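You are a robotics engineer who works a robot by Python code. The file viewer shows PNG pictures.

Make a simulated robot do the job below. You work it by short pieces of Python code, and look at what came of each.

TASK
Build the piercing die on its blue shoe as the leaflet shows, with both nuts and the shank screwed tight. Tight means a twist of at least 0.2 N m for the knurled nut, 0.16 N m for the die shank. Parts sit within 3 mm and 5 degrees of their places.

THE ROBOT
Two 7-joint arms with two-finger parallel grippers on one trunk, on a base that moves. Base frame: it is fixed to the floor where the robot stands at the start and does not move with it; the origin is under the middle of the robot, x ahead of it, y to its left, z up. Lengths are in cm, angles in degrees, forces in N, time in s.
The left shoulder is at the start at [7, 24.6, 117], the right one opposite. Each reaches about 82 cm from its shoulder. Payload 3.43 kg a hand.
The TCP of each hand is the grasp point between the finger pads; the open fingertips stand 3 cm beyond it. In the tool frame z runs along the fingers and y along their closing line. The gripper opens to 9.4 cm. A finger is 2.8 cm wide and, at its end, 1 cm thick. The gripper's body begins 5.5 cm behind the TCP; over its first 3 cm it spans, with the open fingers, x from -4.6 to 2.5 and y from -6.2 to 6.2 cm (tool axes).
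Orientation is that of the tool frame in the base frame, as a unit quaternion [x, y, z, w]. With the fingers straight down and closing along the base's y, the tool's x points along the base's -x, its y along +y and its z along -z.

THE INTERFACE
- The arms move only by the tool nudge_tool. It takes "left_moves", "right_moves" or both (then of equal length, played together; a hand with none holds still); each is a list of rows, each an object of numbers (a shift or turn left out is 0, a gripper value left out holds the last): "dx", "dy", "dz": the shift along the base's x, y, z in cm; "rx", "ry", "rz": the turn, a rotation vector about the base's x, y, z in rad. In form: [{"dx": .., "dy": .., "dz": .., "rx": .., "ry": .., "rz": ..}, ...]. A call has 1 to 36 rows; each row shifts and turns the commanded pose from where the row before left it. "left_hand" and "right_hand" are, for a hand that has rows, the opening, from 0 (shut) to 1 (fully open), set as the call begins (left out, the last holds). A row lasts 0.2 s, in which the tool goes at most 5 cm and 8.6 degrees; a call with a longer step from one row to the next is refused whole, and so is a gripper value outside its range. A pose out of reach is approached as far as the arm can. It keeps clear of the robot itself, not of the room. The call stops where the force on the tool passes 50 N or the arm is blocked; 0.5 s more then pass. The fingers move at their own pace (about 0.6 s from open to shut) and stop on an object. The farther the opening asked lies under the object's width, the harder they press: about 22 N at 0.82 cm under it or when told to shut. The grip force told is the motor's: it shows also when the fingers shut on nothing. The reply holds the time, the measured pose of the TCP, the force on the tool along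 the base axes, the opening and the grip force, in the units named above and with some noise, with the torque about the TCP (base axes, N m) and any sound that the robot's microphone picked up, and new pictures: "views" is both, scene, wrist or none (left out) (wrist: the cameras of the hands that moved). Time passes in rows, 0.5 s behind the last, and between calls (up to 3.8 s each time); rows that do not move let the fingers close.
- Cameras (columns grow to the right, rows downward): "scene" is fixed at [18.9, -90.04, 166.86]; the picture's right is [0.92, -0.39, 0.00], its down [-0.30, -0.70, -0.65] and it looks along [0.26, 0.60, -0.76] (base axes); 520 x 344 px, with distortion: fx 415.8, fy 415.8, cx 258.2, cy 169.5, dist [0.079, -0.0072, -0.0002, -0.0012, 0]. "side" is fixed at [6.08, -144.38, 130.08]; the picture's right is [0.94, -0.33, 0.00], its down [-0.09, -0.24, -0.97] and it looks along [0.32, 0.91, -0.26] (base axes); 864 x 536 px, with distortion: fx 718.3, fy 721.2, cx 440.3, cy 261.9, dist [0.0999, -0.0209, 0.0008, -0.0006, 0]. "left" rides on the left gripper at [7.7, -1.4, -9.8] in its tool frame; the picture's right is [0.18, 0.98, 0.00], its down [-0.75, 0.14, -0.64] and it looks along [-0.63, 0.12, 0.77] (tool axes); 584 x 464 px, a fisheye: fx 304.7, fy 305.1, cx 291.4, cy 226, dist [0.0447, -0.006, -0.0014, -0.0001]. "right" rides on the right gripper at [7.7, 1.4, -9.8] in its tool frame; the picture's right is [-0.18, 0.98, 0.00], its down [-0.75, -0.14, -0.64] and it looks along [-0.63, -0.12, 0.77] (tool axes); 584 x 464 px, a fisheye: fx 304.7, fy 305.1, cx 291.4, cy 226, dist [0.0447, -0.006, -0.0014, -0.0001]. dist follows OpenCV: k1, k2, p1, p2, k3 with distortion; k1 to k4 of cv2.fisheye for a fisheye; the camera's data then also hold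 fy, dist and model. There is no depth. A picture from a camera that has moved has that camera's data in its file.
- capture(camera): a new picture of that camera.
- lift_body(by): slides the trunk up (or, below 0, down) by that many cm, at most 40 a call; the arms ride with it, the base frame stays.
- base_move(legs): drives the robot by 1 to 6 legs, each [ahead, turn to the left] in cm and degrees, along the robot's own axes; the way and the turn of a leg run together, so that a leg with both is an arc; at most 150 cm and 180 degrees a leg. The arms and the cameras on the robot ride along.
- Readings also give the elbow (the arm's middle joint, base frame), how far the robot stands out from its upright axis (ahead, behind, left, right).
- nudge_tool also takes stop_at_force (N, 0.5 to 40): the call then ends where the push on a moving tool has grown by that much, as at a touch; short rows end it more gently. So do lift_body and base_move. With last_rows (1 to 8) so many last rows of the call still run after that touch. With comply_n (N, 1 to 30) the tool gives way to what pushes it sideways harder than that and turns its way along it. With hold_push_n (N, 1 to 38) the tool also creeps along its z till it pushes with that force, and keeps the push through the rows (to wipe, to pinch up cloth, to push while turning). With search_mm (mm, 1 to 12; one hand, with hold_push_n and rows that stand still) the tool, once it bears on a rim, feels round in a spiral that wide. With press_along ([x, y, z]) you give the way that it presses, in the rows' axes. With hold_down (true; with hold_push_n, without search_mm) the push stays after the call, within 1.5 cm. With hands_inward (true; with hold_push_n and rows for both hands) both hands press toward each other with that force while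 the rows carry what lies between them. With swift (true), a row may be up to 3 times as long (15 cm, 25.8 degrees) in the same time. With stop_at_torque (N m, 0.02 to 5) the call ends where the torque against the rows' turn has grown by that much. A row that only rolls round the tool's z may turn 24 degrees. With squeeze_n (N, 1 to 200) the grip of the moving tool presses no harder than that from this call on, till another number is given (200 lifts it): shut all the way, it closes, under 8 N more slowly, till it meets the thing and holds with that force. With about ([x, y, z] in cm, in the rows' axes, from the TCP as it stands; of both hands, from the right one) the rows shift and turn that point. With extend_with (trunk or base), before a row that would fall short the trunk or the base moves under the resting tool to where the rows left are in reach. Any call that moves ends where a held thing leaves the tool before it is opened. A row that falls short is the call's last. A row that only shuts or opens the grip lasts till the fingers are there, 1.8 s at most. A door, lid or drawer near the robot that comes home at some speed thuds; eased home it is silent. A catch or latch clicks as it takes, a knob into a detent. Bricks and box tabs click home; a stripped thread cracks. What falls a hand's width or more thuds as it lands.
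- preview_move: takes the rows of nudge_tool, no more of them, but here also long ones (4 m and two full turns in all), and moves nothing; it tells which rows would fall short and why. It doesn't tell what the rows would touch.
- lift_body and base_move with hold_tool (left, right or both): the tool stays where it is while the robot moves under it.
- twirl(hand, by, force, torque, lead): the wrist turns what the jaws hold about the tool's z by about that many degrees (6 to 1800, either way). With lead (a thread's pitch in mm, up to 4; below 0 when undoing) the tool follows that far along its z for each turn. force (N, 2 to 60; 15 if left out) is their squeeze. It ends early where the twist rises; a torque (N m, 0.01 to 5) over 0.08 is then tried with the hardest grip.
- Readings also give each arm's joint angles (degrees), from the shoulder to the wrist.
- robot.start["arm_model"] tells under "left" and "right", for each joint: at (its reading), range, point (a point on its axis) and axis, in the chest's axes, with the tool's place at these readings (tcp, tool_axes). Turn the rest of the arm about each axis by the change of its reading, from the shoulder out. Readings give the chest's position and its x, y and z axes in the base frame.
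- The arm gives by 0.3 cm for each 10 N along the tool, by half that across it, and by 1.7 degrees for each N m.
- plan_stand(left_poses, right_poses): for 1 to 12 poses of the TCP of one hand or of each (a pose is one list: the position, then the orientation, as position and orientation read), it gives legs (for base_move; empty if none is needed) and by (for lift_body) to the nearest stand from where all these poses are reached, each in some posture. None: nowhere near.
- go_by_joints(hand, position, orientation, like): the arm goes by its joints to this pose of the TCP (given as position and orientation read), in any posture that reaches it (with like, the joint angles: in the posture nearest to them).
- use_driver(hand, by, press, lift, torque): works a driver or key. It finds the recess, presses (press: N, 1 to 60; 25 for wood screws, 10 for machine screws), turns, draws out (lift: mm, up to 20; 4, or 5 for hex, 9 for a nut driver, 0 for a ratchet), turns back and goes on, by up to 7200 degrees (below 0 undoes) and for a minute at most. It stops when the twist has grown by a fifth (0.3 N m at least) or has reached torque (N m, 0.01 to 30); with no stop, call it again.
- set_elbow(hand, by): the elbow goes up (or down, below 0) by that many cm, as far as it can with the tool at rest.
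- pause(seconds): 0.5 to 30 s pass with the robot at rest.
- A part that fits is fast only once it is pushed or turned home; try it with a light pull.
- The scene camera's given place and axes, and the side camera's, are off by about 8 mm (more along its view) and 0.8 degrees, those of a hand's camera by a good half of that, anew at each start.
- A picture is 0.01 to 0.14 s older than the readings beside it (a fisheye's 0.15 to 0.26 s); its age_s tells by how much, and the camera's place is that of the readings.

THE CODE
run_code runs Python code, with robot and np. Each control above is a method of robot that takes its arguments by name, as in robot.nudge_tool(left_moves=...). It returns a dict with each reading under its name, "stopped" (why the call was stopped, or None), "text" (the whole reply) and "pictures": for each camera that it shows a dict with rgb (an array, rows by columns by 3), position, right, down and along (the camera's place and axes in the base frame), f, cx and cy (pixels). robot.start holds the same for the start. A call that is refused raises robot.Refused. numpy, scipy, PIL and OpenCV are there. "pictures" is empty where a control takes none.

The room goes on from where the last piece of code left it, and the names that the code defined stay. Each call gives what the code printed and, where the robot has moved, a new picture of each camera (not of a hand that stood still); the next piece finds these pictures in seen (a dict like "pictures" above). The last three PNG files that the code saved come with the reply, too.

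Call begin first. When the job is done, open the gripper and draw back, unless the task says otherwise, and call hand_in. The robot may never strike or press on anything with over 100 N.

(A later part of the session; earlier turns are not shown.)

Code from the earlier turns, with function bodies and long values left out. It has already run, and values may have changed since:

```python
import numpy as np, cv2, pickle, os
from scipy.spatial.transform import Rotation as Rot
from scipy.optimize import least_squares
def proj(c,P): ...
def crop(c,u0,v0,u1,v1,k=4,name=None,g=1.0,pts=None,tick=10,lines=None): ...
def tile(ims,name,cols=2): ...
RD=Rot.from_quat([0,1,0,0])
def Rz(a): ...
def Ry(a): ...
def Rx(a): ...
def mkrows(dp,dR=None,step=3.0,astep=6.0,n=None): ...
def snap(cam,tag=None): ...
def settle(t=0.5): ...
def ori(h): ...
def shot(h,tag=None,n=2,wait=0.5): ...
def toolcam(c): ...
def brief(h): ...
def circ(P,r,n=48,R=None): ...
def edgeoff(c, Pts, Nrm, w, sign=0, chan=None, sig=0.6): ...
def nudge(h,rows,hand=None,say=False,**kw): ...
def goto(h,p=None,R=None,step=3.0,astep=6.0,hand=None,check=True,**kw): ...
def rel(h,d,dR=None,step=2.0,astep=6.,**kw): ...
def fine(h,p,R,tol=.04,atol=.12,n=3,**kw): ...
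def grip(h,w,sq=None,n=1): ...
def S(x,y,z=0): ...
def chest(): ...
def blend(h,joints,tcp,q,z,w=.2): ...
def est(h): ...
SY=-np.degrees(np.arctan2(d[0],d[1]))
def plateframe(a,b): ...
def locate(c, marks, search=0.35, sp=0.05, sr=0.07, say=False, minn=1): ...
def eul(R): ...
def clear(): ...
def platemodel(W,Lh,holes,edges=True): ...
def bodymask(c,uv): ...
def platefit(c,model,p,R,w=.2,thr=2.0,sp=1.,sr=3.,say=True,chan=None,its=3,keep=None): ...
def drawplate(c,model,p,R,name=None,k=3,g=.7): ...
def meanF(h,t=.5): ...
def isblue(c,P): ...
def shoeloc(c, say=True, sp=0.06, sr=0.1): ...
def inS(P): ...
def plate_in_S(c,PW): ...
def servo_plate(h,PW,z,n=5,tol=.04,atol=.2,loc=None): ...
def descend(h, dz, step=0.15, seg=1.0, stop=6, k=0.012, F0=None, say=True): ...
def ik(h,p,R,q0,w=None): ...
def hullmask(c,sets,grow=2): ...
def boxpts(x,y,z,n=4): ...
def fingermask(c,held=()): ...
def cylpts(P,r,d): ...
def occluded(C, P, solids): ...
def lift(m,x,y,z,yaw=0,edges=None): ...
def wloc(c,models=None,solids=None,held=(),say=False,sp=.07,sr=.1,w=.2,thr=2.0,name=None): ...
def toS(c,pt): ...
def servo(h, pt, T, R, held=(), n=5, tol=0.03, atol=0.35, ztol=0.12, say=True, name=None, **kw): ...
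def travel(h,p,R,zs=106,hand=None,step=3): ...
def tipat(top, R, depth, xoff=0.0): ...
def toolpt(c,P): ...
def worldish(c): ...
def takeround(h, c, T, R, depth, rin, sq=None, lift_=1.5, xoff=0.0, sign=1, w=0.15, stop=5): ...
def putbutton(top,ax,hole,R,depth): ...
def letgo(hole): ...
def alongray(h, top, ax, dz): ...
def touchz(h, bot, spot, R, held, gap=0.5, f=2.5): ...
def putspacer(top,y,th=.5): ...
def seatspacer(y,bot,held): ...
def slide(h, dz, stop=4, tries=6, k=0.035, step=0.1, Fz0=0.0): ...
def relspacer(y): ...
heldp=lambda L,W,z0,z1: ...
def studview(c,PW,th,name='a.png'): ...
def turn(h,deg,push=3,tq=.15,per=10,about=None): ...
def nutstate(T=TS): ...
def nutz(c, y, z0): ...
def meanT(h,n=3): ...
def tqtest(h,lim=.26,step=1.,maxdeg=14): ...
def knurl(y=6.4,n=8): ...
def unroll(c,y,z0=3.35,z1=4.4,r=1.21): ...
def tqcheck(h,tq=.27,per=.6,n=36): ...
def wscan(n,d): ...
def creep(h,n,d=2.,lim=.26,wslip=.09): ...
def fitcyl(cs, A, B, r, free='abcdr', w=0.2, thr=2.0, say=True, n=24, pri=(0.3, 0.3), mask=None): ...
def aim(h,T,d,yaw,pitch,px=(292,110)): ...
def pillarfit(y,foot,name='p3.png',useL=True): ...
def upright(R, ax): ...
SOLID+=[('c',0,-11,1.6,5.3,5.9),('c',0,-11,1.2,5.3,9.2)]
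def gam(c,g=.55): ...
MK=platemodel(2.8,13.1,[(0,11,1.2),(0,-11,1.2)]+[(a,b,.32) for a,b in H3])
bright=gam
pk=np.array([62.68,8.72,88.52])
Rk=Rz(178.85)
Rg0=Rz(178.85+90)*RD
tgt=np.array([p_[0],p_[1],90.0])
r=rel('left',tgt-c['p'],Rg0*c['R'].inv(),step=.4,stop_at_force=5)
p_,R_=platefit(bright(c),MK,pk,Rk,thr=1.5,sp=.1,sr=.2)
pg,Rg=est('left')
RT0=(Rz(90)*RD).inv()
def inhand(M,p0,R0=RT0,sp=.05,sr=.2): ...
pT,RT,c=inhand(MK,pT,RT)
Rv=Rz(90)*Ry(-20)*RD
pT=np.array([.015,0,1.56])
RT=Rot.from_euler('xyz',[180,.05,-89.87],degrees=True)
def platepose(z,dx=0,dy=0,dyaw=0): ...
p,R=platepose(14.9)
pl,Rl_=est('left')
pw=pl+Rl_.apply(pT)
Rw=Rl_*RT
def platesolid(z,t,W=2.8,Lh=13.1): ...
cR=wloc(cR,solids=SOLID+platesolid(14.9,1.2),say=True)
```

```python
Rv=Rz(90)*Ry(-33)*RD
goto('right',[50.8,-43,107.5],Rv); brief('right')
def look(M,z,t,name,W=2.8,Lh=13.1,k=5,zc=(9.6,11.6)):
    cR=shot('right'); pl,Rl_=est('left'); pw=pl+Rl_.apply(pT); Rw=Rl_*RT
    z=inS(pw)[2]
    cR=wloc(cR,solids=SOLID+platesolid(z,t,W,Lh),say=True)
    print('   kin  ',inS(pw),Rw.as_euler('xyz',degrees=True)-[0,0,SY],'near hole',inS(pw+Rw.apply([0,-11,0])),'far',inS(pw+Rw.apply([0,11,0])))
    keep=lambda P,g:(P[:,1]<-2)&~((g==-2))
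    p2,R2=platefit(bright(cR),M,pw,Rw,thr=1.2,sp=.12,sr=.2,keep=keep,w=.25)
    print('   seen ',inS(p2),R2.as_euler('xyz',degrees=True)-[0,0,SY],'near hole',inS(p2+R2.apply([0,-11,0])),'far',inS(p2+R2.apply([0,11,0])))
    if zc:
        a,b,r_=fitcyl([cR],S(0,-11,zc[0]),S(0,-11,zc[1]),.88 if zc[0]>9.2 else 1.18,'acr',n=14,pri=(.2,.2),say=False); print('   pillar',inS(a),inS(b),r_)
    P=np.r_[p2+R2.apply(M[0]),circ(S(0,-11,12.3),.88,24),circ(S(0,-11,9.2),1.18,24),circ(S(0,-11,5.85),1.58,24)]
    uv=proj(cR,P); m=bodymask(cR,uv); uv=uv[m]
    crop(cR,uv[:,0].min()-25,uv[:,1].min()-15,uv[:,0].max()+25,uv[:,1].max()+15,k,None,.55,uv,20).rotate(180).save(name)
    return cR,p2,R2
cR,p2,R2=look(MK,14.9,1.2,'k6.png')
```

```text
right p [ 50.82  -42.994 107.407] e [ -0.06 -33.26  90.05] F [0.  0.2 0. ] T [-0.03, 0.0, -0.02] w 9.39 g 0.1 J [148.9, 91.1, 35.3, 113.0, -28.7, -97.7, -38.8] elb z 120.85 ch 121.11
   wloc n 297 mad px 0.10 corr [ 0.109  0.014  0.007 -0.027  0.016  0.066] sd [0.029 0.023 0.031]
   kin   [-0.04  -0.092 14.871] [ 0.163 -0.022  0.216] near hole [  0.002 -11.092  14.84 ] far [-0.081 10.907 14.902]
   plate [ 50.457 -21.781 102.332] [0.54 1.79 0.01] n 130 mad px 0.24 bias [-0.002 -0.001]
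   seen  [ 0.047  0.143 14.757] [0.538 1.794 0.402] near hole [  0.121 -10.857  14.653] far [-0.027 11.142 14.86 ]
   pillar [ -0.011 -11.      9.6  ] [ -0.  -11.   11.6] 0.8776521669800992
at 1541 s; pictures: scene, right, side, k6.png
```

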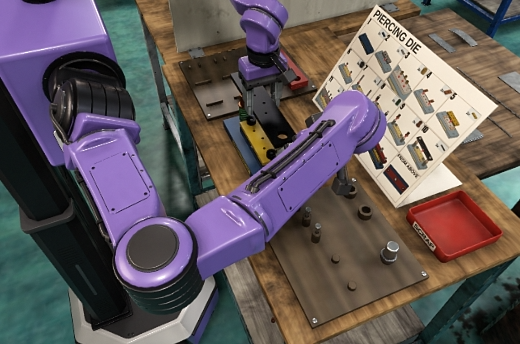

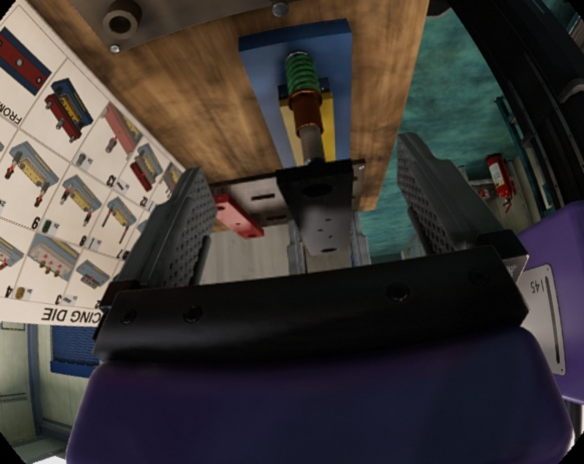

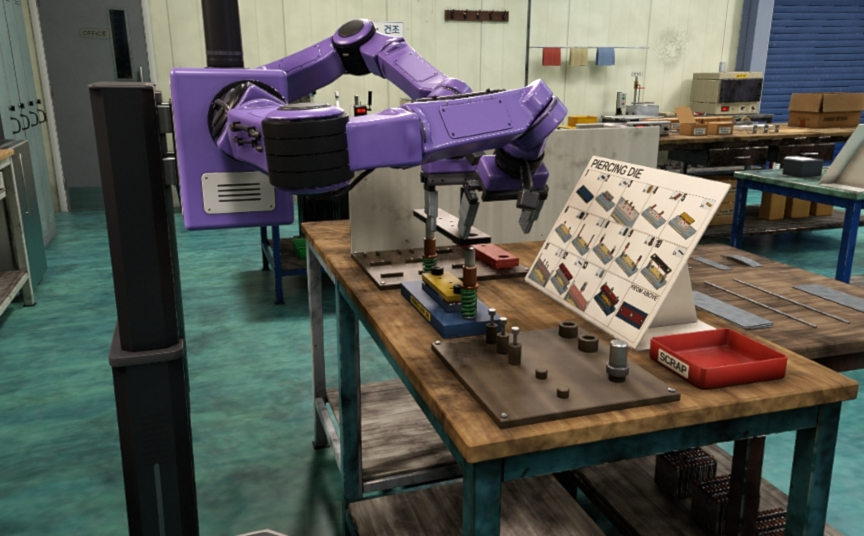

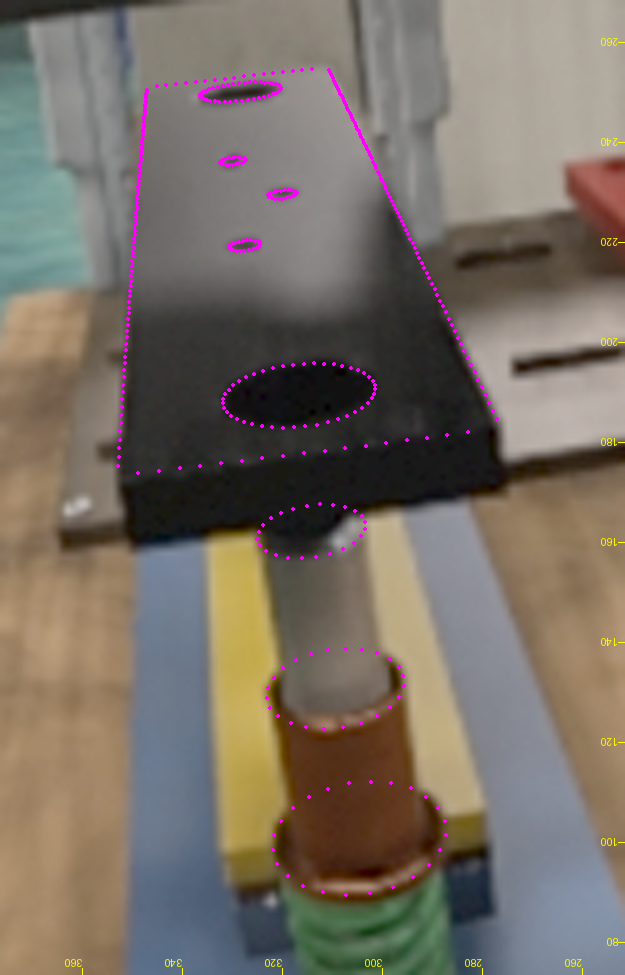

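```python
rel('left',[-.03,.05,0],Rz(-.25)); 
r=rel('left',[0,0,-2.0],step=.1,stop_at_force=4); brief('left')
assert not r['stopped']
r=rel('left',[0,0,-2.0],step=.2,stop_at_force=4); brief('left')
Rv=Rz(90)*Ry(-20)*RD
goto('right',[50.8,-40.5,104],Rv); brief('right')
def pfit(c,M,p,R,sp=(.12,.12,.12),sr=(.25,.2,.3),keep=None,w=.2,thr=1.2):
    P,N,g=M; p=np.array(p,float); p0=p.copy(); R0=R; x=np.zeros(8)
    pose=lambda x:(p0+x[:3],Rot.from_rotvec(np.radians(x[3:6]))*R0)
    for it in range(3):
        p,R=pose(x); Pw=p+R.apply(P); Nw=R.apply(N); off,s=edgeoff(c,Pw,Nw,w*(1,.7,.5)[it])
        uv=proj(c,Pw+Nw*off[:,None]); m=(s>thr)&bodymask(c,uv)
        if keep is not None: m&=keep(P,g)
        Pm,Nm,gm=P[m],N[m],g[m]; u=uv[m]
        def f(x):
            p,R=pose(x); Q=Pm+Nm*np.where(gm>=0,x[6],x[7])[:,None]; T=np.cross([0,0,1],Nm)
            a=proj(c,p+R.apply(Q)); b=proj(c,p+R.apply(Q+T*.02)); t=(b-a)/np.linalg.norm(b-a,axis=1)[:,None]
            e=((u-a)[:,0]*t[:,1]-(u-a)[:,1]*t[:,0])/.5
            e=np.sign(e)*np.sqrt(np.log1p(e*e))*.6
            return np.r_[e,x[:3]/sp,x[3:6]/sr,x[6:]/.02]
        o=least_squares(f,x+1e-4); x=o.x
    return pose(x)+(np.sqrt(np.diag(np.linalg.inv(o.jac.T@o.jac)))[:6],)
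def look(M,t,name,W=2.8,Lh=13.1,k=5,sol=()):
    cR=shot('right'); pl,Rl_=est('left'); pw=pl+Rl_.apply(pT); Rw=Rl_*RT
    z=inS(pw)[2]
    cR=wloc(cR,solids=SOLID+platesolid(z,t,W,Lh)+list(sol),say=True)
    pr=lambda s,p,R:print(s,inS(p),(R.as_euler('xyz',degrees=True)-[0,0,SY]).round(2),'near',inS(p+R.apply([0,-11,0])),'far',inS(p+R.apply([0,11,0])))
    pr('   kin  ',pw,Rw)
    Cs=inS(cR['position']); occ=[('c',0,-11,.8,z,12.6),('c',0,11,.8,z,12.6),('b',W+.6,0,.55,1.4,z,z+8),('b',-W-.6,0,.55,1.4,z,z+8)]
    keep=lambda P,g:~occluded(Cs,P+[0,0,z],occ)&(g!=-2)
    p2,R2,sd=pfit(bright(cR),M,pw,Rw,keep=keep)
    pr('   seen ',p2,R2); print('   sd',sd)
    if z<11.5:
        a,b,r_=fitcyl([cR],S(0,-11,z+.6),S(0,-11,12.1),.88,'acr',n=14,pri=(.2,.2),say=False); print('   pillar',inS(a),inS(b),r_)
    P=np.r_[p2+R2.apply(M[0]),circ(S(0,-11,12.3),.88,24),circ(S(0,-11,z),.88,24),circ(S(0,-11,5.85),1.58,24)]
    uv=proj(cR,P); m=bodymask(cR,uv); uv=uv[m]
    crop(cR,uv[:,0].min()-25,uv[:,1].min()-15,uv[:,0].max()+25,uv[:,1].max()+15,k,None,.55,uv,20).rotate(180).save(name)
    return cR,p2,R2
cR,p2,R2=look(MK,1.2,'k7.png')
```

```text
left p [ 50.364 -21.903 102.07 ] e [ 0.34  0.29 89.47] F [  0.2   0.2 -12.3] T [-0.05, 0.01, -0.03] w 5.6 g 22.3 J [116.2, -6.9, 65.2, 84.5, 98.8, 79.7, -34.3] elb z 132.63 ch 120.95
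left p [ 50.345 -21.992 100.069] e [ 0.36  0.24 89.46] F [  0.    0.3 -12.4] T [-0.01, 0.0, -0.04] w 5.6 g 21.7 J [114.1, -7.7, 64.0, 84.2, 97.8, 77.8, -33.0] elb z 131.4 ch 120.95
right p [ 50.743 -40.518 104.003] e [  0.21 -20.06  89.82] F [0.2 0.3 0.4] T [0.01, 0.0, 0.03] w 9.39 g 0.1 J [145.9, 82.3, 33.0, 119.2, -41.4, -89.5, -32.9] elb z 124.26 ch 120.95
   wloc n 179 mad px 0.13 corr [ 0.127 -0.02   0.011 -0.027  0.107 -0.011] sd [0.058 0.02  0.027]
   kin   [-0.074 -0.088 10.931] [-0.24  0.31 -0.28] near [ -0.128 -11.088  10.976] far [-0.02  10.911 10.886]
   seen  [ 0.03  -0.049 10.802] [-0.03  0.31 -0.17] near [ -0.001 -11.049  10.807] far [ 0.062 10.951 10.797]
   sd [0.022 0.082 0.05  0.19  0.198 0.135]
   pillar [  0.036 -11.     11.531] [ -0.02 -11.    12.1 ] 0.9063651194745639
at 1550 s; pictures: scene, right, left, side, k7.png
```

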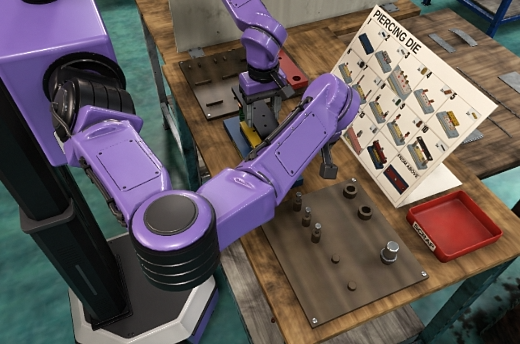

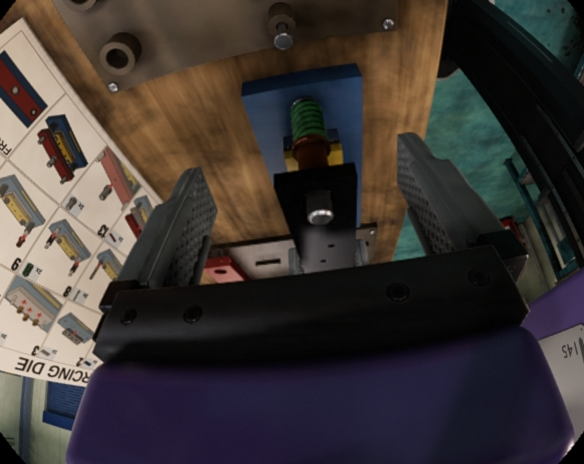

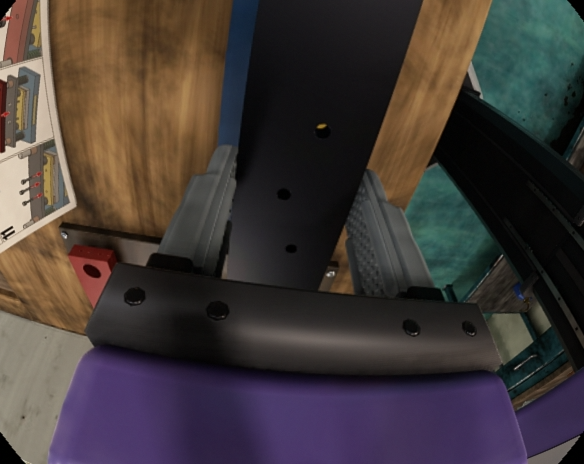

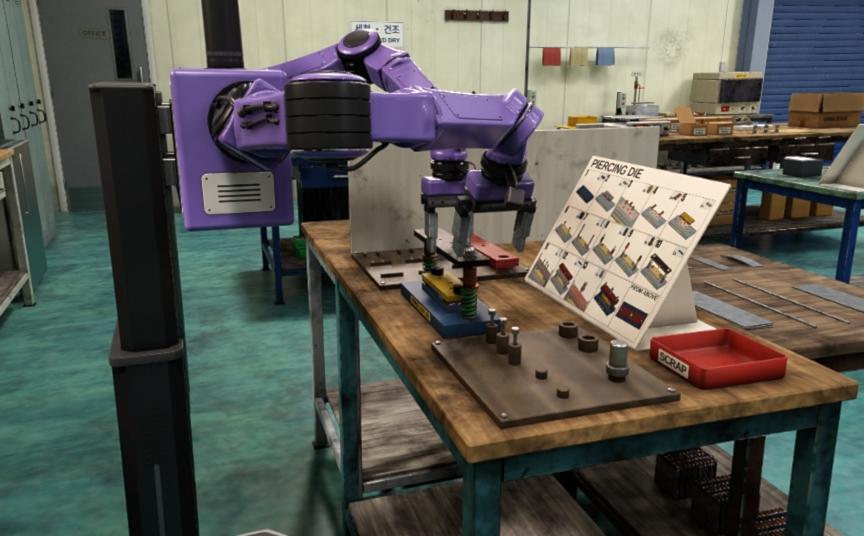

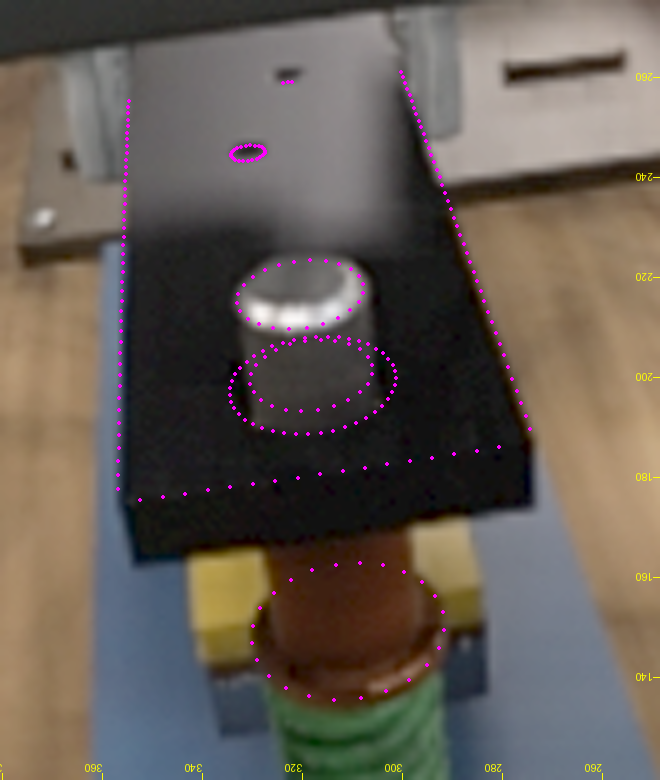

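```python
F0=meanF('left'); print(F0)
rel('left',[0.01,.05,0]); 
r=rel('left',[0,0,-1.2],step=.06,stop_at_force=3); brief('left')
pl,Rl_=est('left'); print(inS(pl+Rl_.apply(pT)),meanF('left'),meanT('left'))
```

```text
[ -0.2   0.  -13.1]
left p [ 50.339 -21.876  98.87 ] e [-0.01  0.24 89.54] F [  0.1   0.8 -12.8] T [-0.01, 0.03, 0.01] w 5.6 g 22.2 J [113.0, -7.9, 63.2, 84.5, 96.9, 76.3, -31.7] elb z 130.79 ch 120.95
[-0.07   0.025  9.735] [ -0.3  -0.2 -12.9] [-0.03   0.007  0.037]
at 1557 s; pictures: scene, left, side
```

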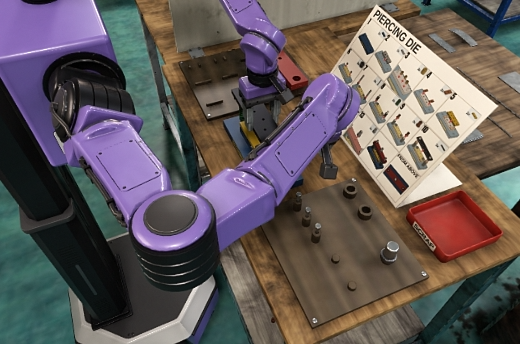

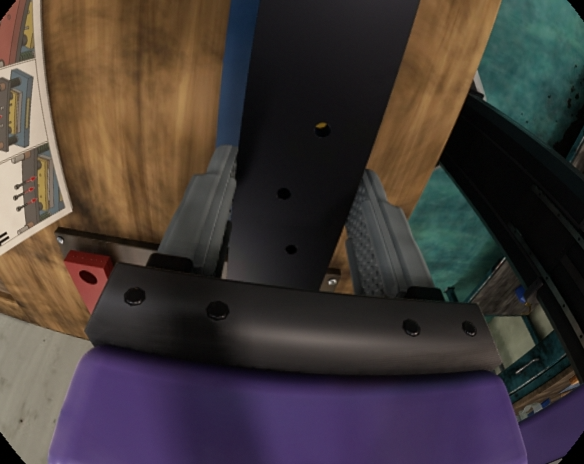

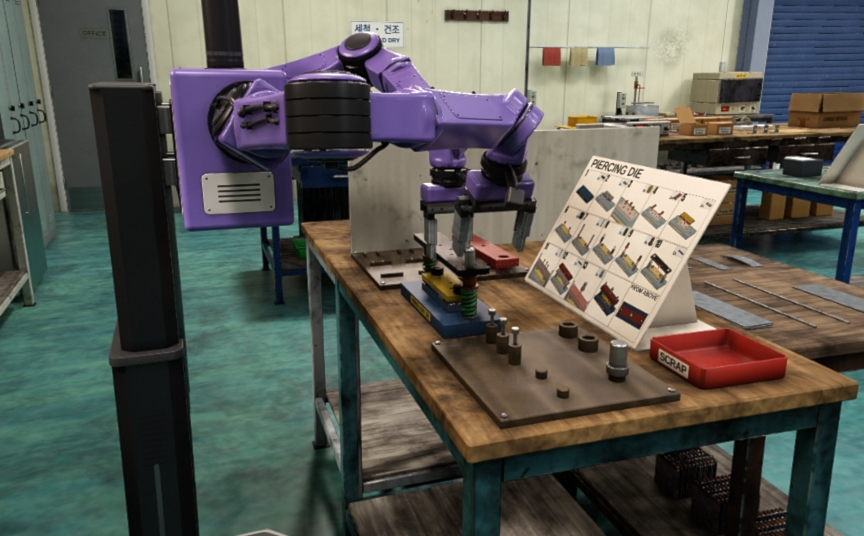

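```python
p_,R_,c=inhand(MK,pT,RT,sp=.05,sr=2.)
cR,p2,R2=look(MK,1.2,'k8.png')
cs_=snap('side'); crop(cs_,400,210,520,330,7,'k9.png',.7);
```

```text
plate [ 0.047 -0.008  1.573] [-178.26    0.58  -89.85] n 162 mad px 0.20 bias [-0.011 -0.019]
   wloc n 201 mad px 0.12 corr [ 0.099 -0.006  0.033 -0.004 -0.005 -0.01 ] sd [0.031 0.02  0.028]
   kin   [-0.112  0.014  9.713] [-0.29 -0.05 -0.31] near [ -0.171 -10.986   9.768] far [-0.053 11.013  9.658]
   seen  [-0.059  0.075  9.666] [-0.38 -0.03 -0.5 ] near [ -0.154 -10.924   9.74 ] far [ 0.036 11.074  9.592]
   sd [0.023 0.088 0.052 0.196 0.199 0.158]
   pillar [ -0.006 -11.     10.313] [ -0.012 -11.     12.1  ] 0.9162768983531603
at 1558 s; pictures: scene, side, k8.png, k9.png
```

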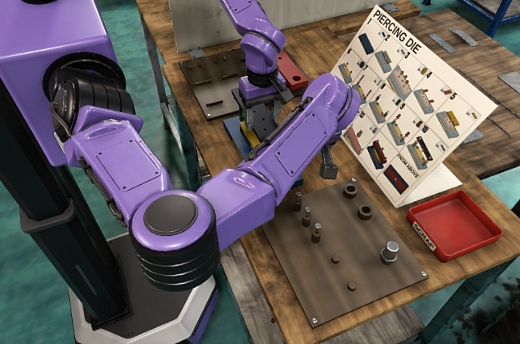

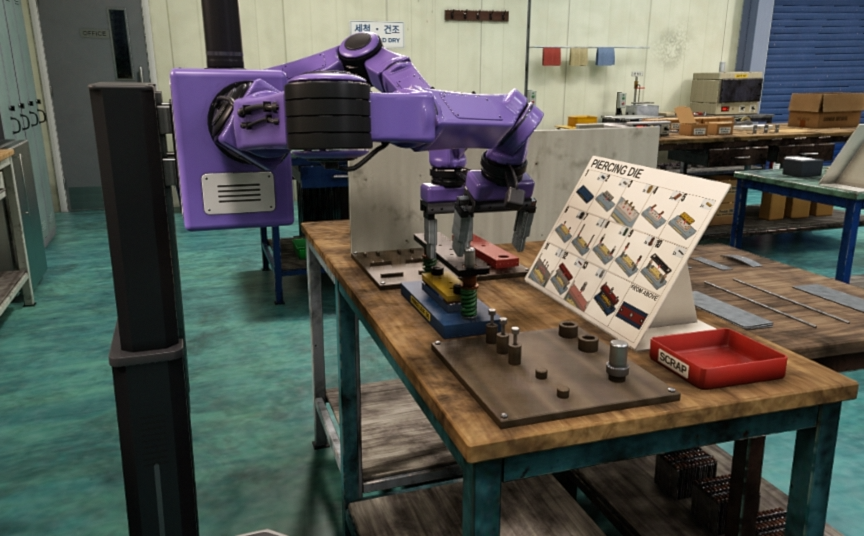

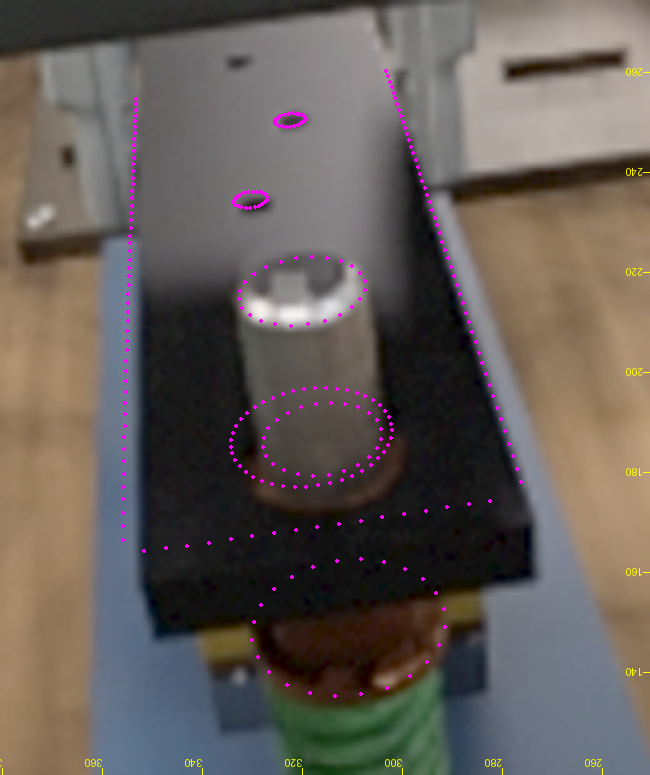

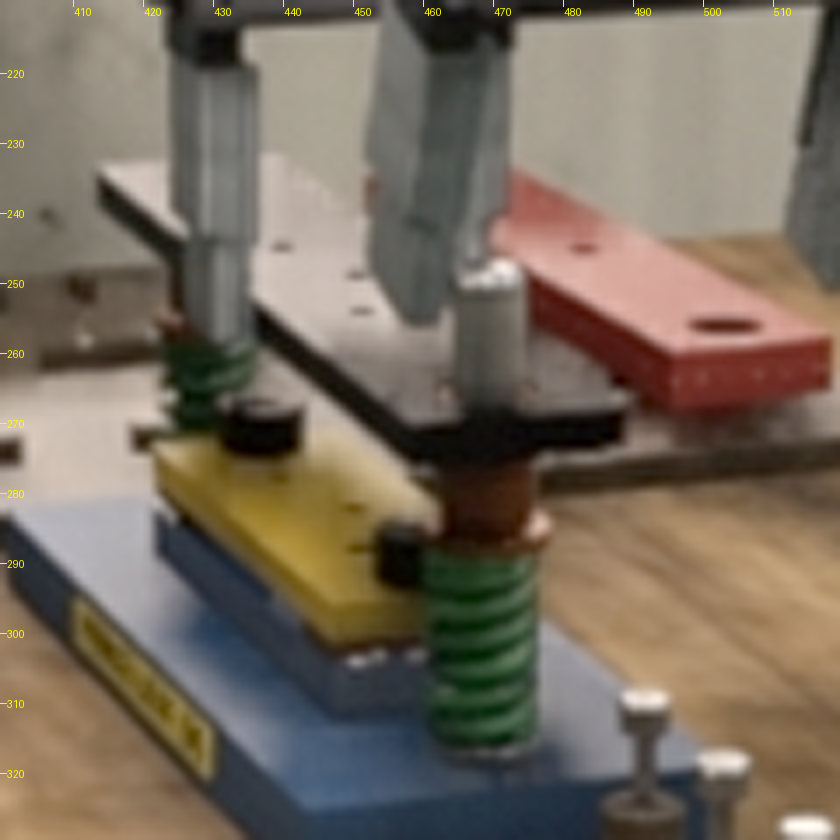

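```python
Rv=Rz(90)*Ry(-36)*RD
goto('right',[50.8,-42,106],None); goto('right',[51.6,-40,105.5],Rv); brief('right')
cR=shot('right'); cR=wloc(cR,solids=SOLID+platesolid(9.7,1.2),say=True)
pl,Rl_=est('left'); pw=pl+Rl_.apply(pT); Rw=Rx(3)*Rl_*RT
z=9.7; Cs=inS(cR['position']); occ=[('c',0,-11,1.1,z-.6,12.6),('c',0,11,.8,z,12.6),('b',3.4,0,.55,1.4,z,z+8),('b',-3.4,0,.55,1.4,z,z+8)]
p2,R2,sd=pfit(bright(cR),MK,pw+[.08,0,0],Rw,keep=lambda P,g:~occluded(Cs,P+[0,0,z],occ)&(g!=-2),sr=(1.,.3,.3))
print(inS(p2),R2.as_euler('xyz',degrees=True)-[0,0,SY],'near',inS(p2+R2.apply([0,-11,0])),'far',inS(p2+R2.apply([0,11,0])),sd)
a,b,r_=fitcyl([cR],S(0,11,10.9),S(0,11,12.1),.88,'acr',n=14,pri=(.2,.2)); print(inS(a),inS(b))
a,b,r_=fitcyl([cR],S(0,-11,9.9),S(0,-11,12.1),.88,'acr',n=14,pri=(.2,.2)); print(inS(a),inS(b))
uv=proj(cR,np.r_[p2+R2.apply(MK[0]),circ(S(0,-11,12.3),.88,24),circ(S(0,11,12.3),.88,24)])
u0,v0=proj(cR,S(0,11,11)[None])[0]
tile([crop(cR,uv[:,0].min()-15,uv[:,1].min()-15,uv[:,0].max()+15,uv[:,1].max()+10,6,None,.55,uv,20).rotate(180),crop(cR,u0-30,v0-25,u0+30,v0+20,14,None,.7).rotate(180)],'k10.png',2)
```

```text
right p [ 51.602 -40.    105.518] e [ -0.2  -35.98  90.25] F [ 0.2  0.6 -0.6] T [0.02, 0.01, -0.04] w 9.39 g 0.1 J [145.2, 86.0, 33.1, 113.9, -29.2, -86.0, -45.1] elb z 122.67 ch 120.95
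   wloc n 174 mad px 0.09 corr [ 0.08  -0.03   0.008 -0.039  0.09   0.066] sd [0.053 0.029 0.027]
[0.014 0.035 9.655] [ 2.374 -0.071 -0.341] near [ -0.051 -10.956   9.2  ] far [ 0.079 11.025 10.111] [0.01  0.101 0.042 0.223 0.295 0.069]
   cyl [ 50.449 -10.923  98.475] [ 50.46  -10.923  99.675] r 0.879 n 25 mad 0.014
[-0.035 11.    10.9  ] [-0.024 11.    12.1  ]
   cyl [ 50.336 -32.923  97.475] [ 50.342 -32.923  99.675] r 0.920 n 26 mad 0.009
[  0.002 -11.      9.9  ] [  0.008 -11.     12.1  ]
at 1560 s; pictures: scene, right, side, k10.png
```

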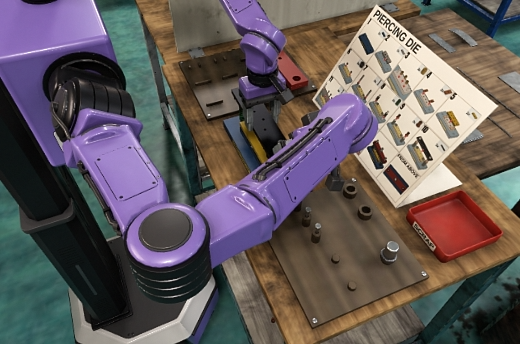

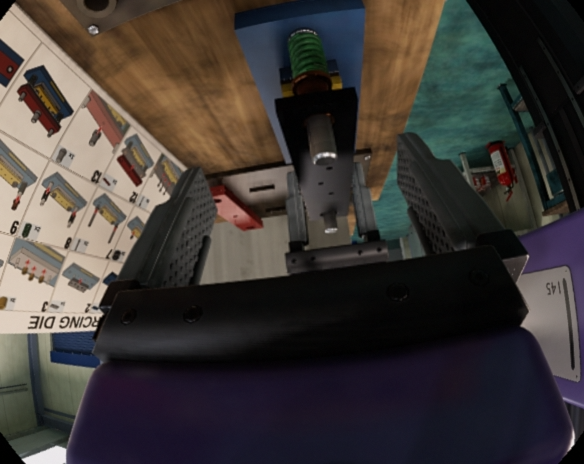

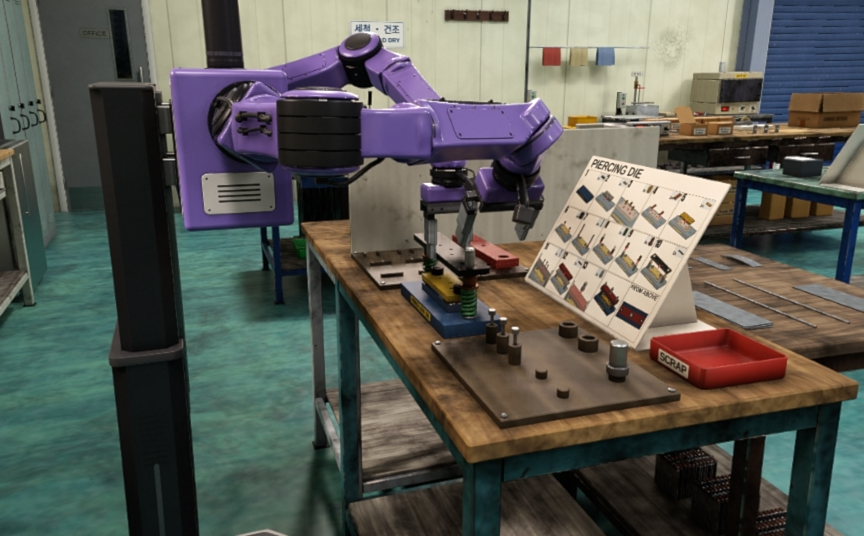

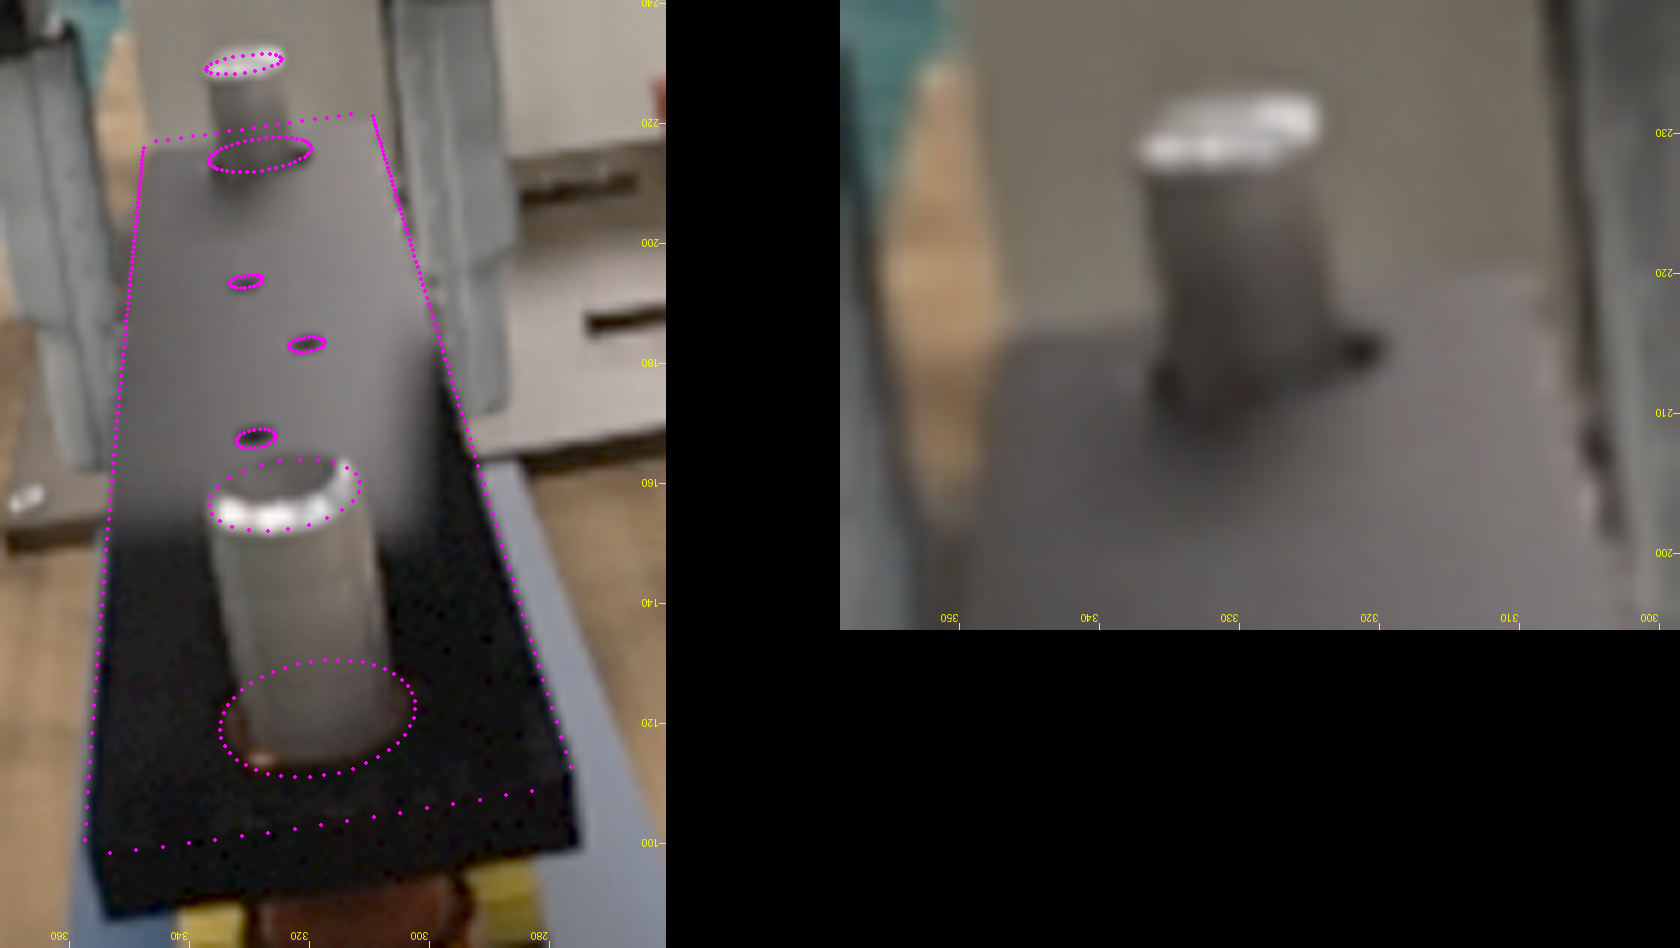

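```python
def pmove(d,rot=(0,0,0),n=6,**kw):
    # shift and turn the held plate about its own middle
    dR=Rot.from_rotvec(np.radians(rot)); v=ori('left').apply(pT+[0,0,.6])
    return nudge('left',mkrows(np.array(d,float)+v-dR.apply(v),dR,n=n),**kw)
pl,Rl_=est('left'); pT=Rl_.inv().apply(p2-pl); RT=Rl_.inv()*R2; print(pT,RT.as_euler('xyz',degrees=True))
def look(M,t,name,W=2.8,Lh=13.1,sol=(),tilt=1.):
    global pT,RT
    cR=shot('right'); pl,Rl_=est('left'); pw=pl+Rl_.apply(pT); Rw=Rl_*RT; z=inS(pw)[2]
    cR=wloc(cR,solids=SOLID+platesolid(z,t,W,Lh)+list(sol))
    pr=lambda s,p,R:print(s,inS(p),(R.as_euler('xyz',degrees=True)-[0,0,SY]).round(2),'near',inS(p+R.apply([0,-11,0])),'far',inS(p+R.apply([0,11,0])))
    pr('   kin  ',pw,Rw)
    Cs=inS(cR['position']); occ=[('c',0,-11,.85,z-.6,12.6),('c',0,11,.8,z,12.6),('b',W+.6,0,.55,1.4,z,z+8),('b',-W-.6,0,.55,1.4,z,z+8)]
    p2,R2,sd=pfit(bright(cR),M,pw,Rw,keep=lambda P,g:~occluded(Cs,P+[0,0,z],occ)&(g!=-2),sr=(tilt,.2,.3),sp=(.12,.08,.1))
    pr('   seen ',p2,R2)
    if z<11.6:
        o=[fitcyl([cR],S(0,y,z+.5),S(0,y,12.15),.88,'acr',n=14,pri=(.2,.2),say=False) for y in (-11,11)]
        print('   pillars x',[round((inS(a)[0]+inS(b)[0])/2,3) for a,b,_ in o])
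    uv=proj(cR,np.r_[p2+R2.apply(M[0]),circ(S(0,-11,12.3),.88,24),circ(S(0,11,12.3),.88,24)])
    u0,v0=proj(cR,S(0,11,z+1)[None])[0]
    tile([crop(cR,uv[:,0].min()-15,uv[:,1].min()-25,uv[:,0].max()+15,uv[:,1].max()+10,5,None,.55,uv,20).rotate(180),crop(cR,u0-30,v0-25,u0+30,v0+20,12,None,.7).rotate(180)],name,2)
    return cR,p2,R2
r=pmove([0,0,.8],(-2.3,0,0),n=8,stop_at_force=6); brief('left')
r=pmove([-.04,-.02,0],(0,0,.42),n=2); brief('left')
cR,p2,R2=look(MK,1.2,'k11.png')
```

```text
[-0.014 -0.069  1.64 ] [-177.325    0.023  -89.773]
left p [ 50.347 -21.822  99.674] e [-0.05  2.4  89.4 ] F [ -0.2  -0.1 -13.6] T [-0.03, 0.01, 0.06] w 5.6 g 21.8 J [113.3, -5.8, 64.3, 86.3, 96.9, 74.9, -31.2] elb z 131.28 ch 120.95
left p [ 50.316 -21.784  99.636] e [-0.01  2.43 89.46] F [ -0.2  -0.2 -13. ] T [0.01, -0.01, 0.03] w 5.6 g 21.5 J [113.3, -5.7, 64.3, 86.5, 96.9, 74.8, -31.0] elb z 131.28 ch 120.95
   kin   [-0.028  0.065 10.426] [ 0.29 -0.02 -0.09] near [ -0.044 -10.935  10.371] far [-0.012 11.065 10.482]
   seen  [ 0.002  0.103 10.422] [-0.05 -0.01 -0.3 ] near [ -0.056 -10.896  10.432] far [ 0.061 11.103 10.411]
   pillars x [np.float64(0.034), np.float64(-0.003)]
at 1563 s; pictures: scene, left, side, k11.png
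```

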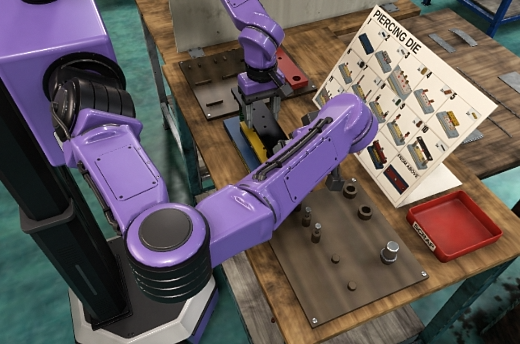

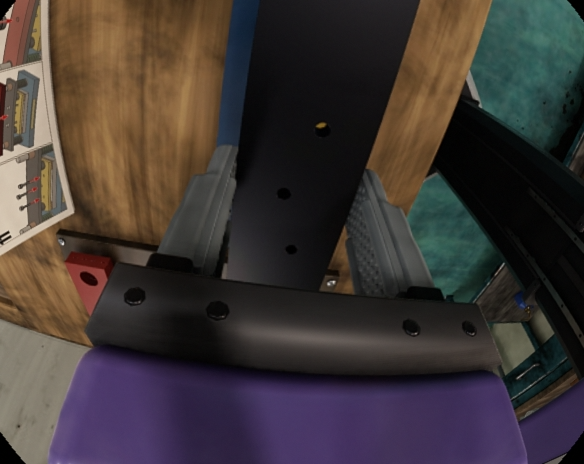

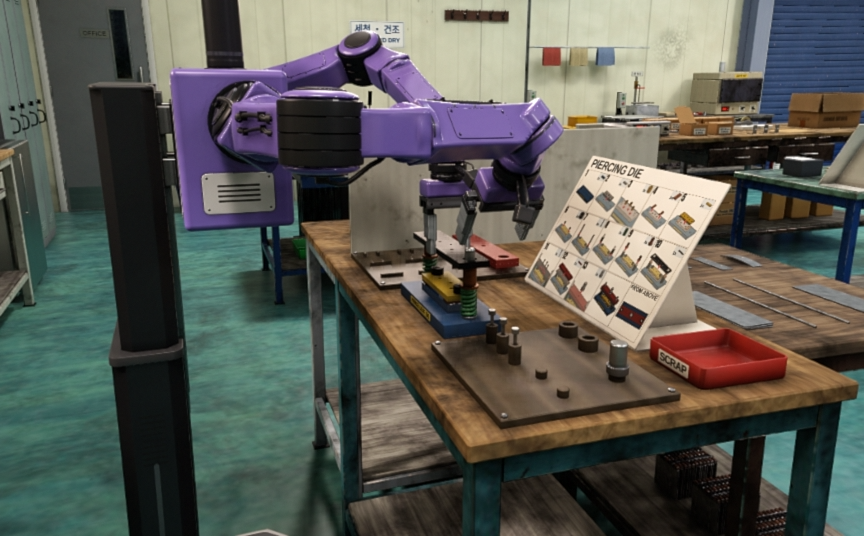

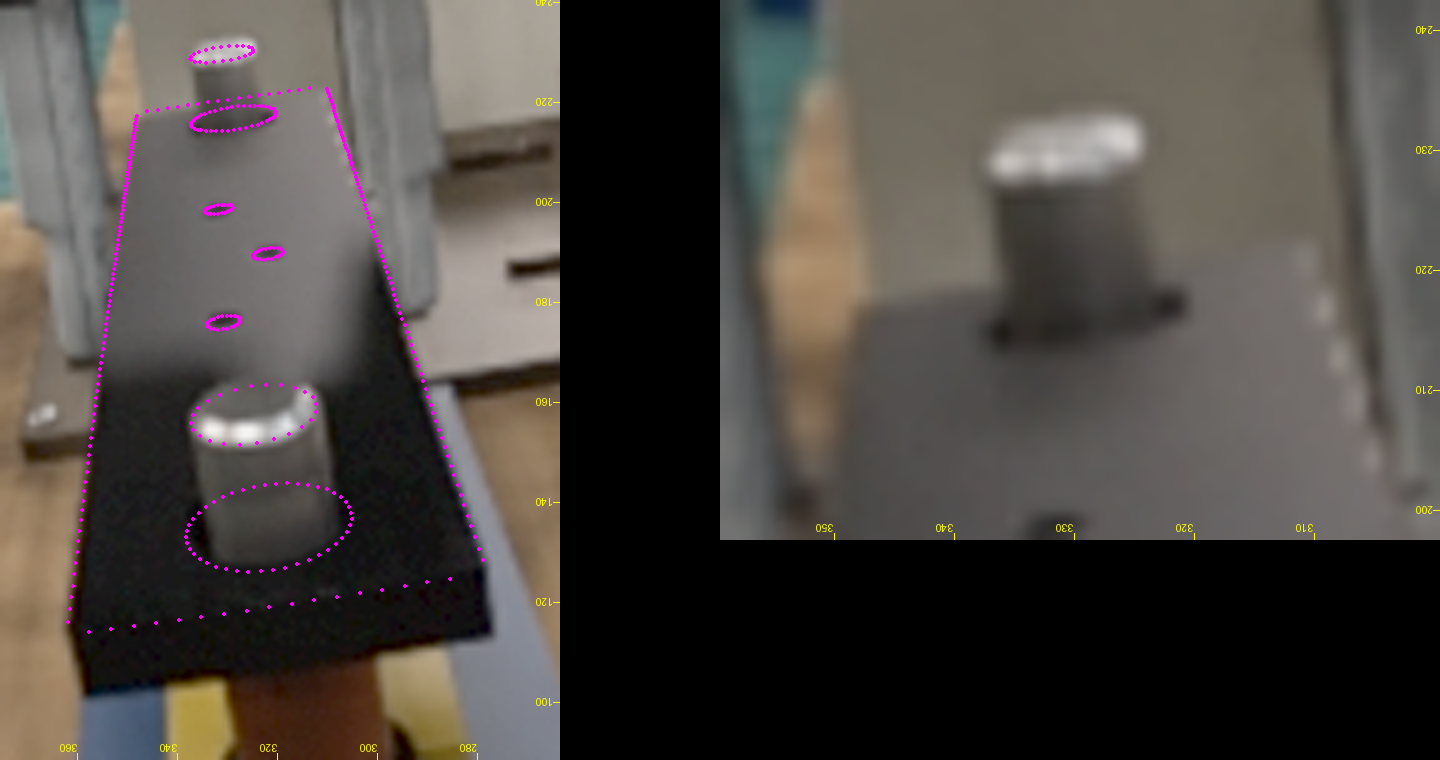

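```python
r=pmove([0,-.09,0.05],(0,0,.4),n=2); brief('left')
cR,p2,R2=look(MK,1.2,'k12.png')
```

```text
left p [ 50.268 -21.888  99.64 ] e [ 0.05  2.27 89.89] F [  0.1   0.4 -12.3] T [0.09, 0.03, -0.03] w 5.6 g 21.7 J [113.3, -6.0, 64.3, 86.2, 96.9, 75.1, -30.7] elb z 130.85 ch 120.95
   kin   [-0.018 -0.024 10.447] [ 0.41 -0.01  0.12] near [  0.004 -11.024  10.369] far [-0.041 10.975 10.526]
   seen  [-0.011  0.037 10.411] [-0.21 -0.02  0.17] near [  0.022 -10.963  10.451] far [-0.044 11.037 10.371]
   pillars x [np.float64(0.028), np.float64(0.015)]
at 1564 s; pictures: scene, side, k12.png
```

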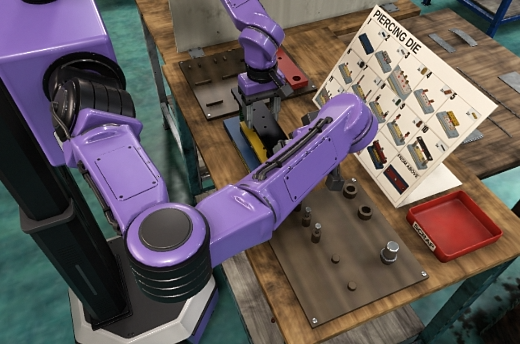

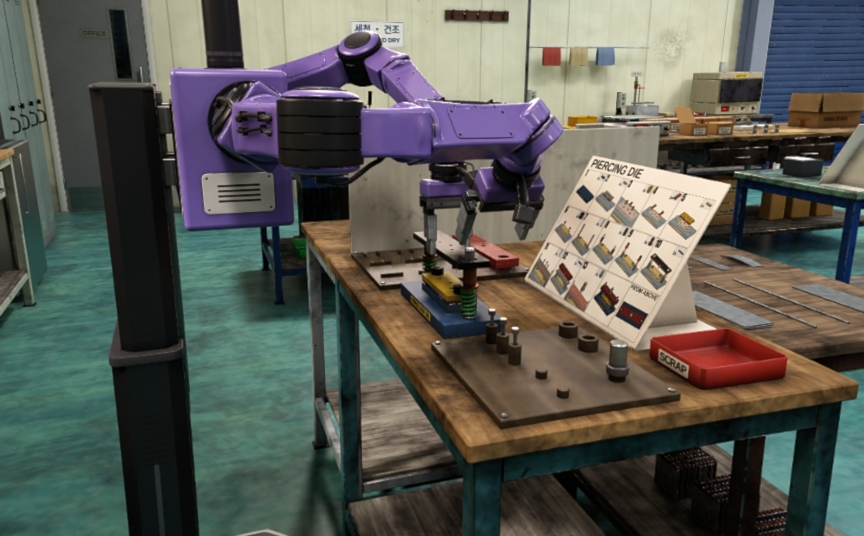

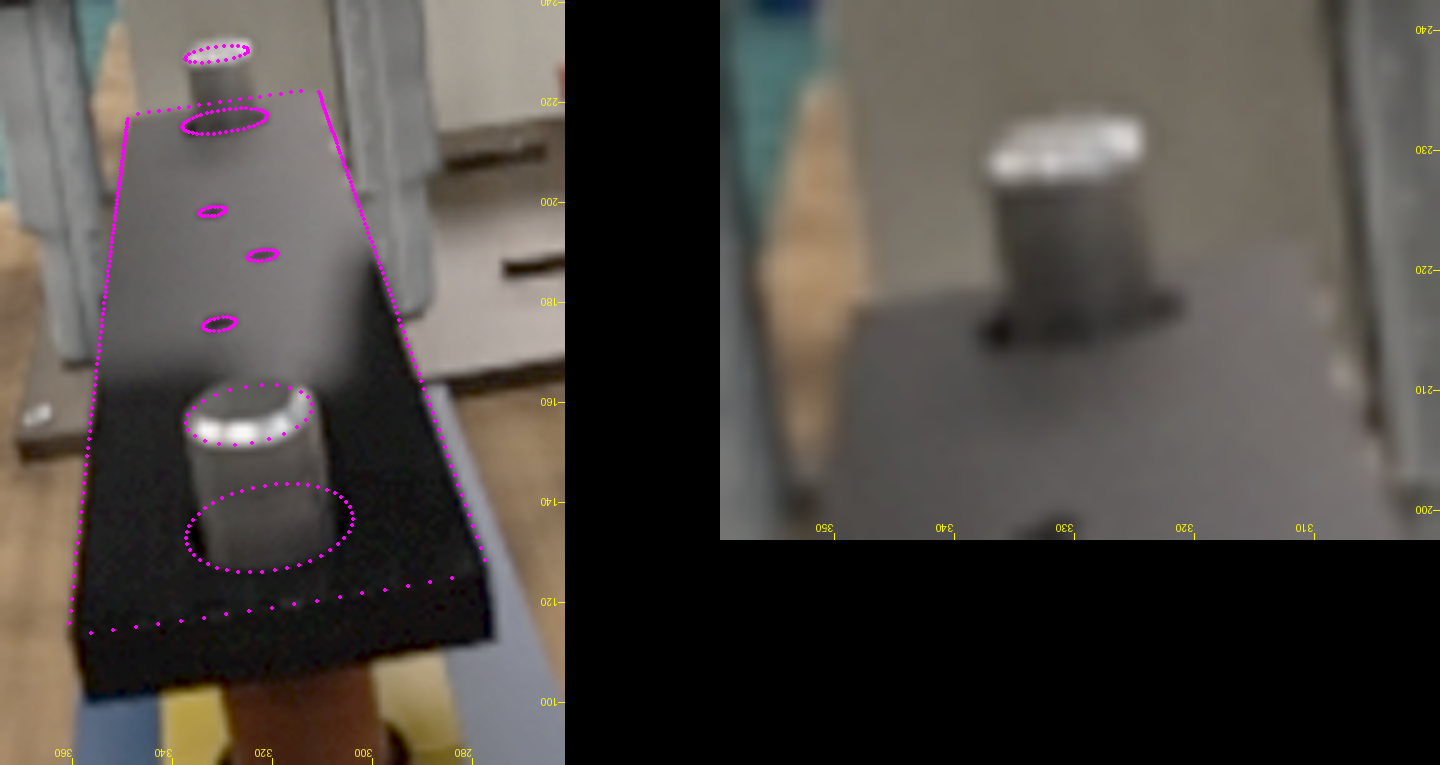

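```python
r=rel('left',[0,0,-.75],step=.06,stop_at_force=3); brief('left')
cR,p2,R2=look(MK,1.2,'k13.png',tilt=2.)
```

```text
>> stopped in row 7 (left hand): the force on the tool changed by as much as was asked; the commanded pose now lies on the row's line, as far along as the tool got
left p [ 50.276 -21.902  99.55 ] e [ 0.14  2.33 89.92] F [  0.8   0.4 -13.4] T [0.05, -0.03, -0.04] w 5.6 g 22.0 J [113.1, -6.0, 64.3, 86.1, 96.9, 75.0, -30.7] elb z 130.99 ch 120.94
   kin   [-0.076 -0.084 10.34 ] [0.3  0.   0.02] near [ -0.074 -11.084  10.282] far [-0.079 10.916 10.397]
   seen  [ 0.01  -0.013 10.336] [-0.27  0.01  0.2 ] near [  0.049 -11.013  10.389] far [-0.028 10.987 10.284]
   pillars x [np.float64(0.035), np.float64(0.009)]
at 1567 s; pictures: scene, side, k13.png
```

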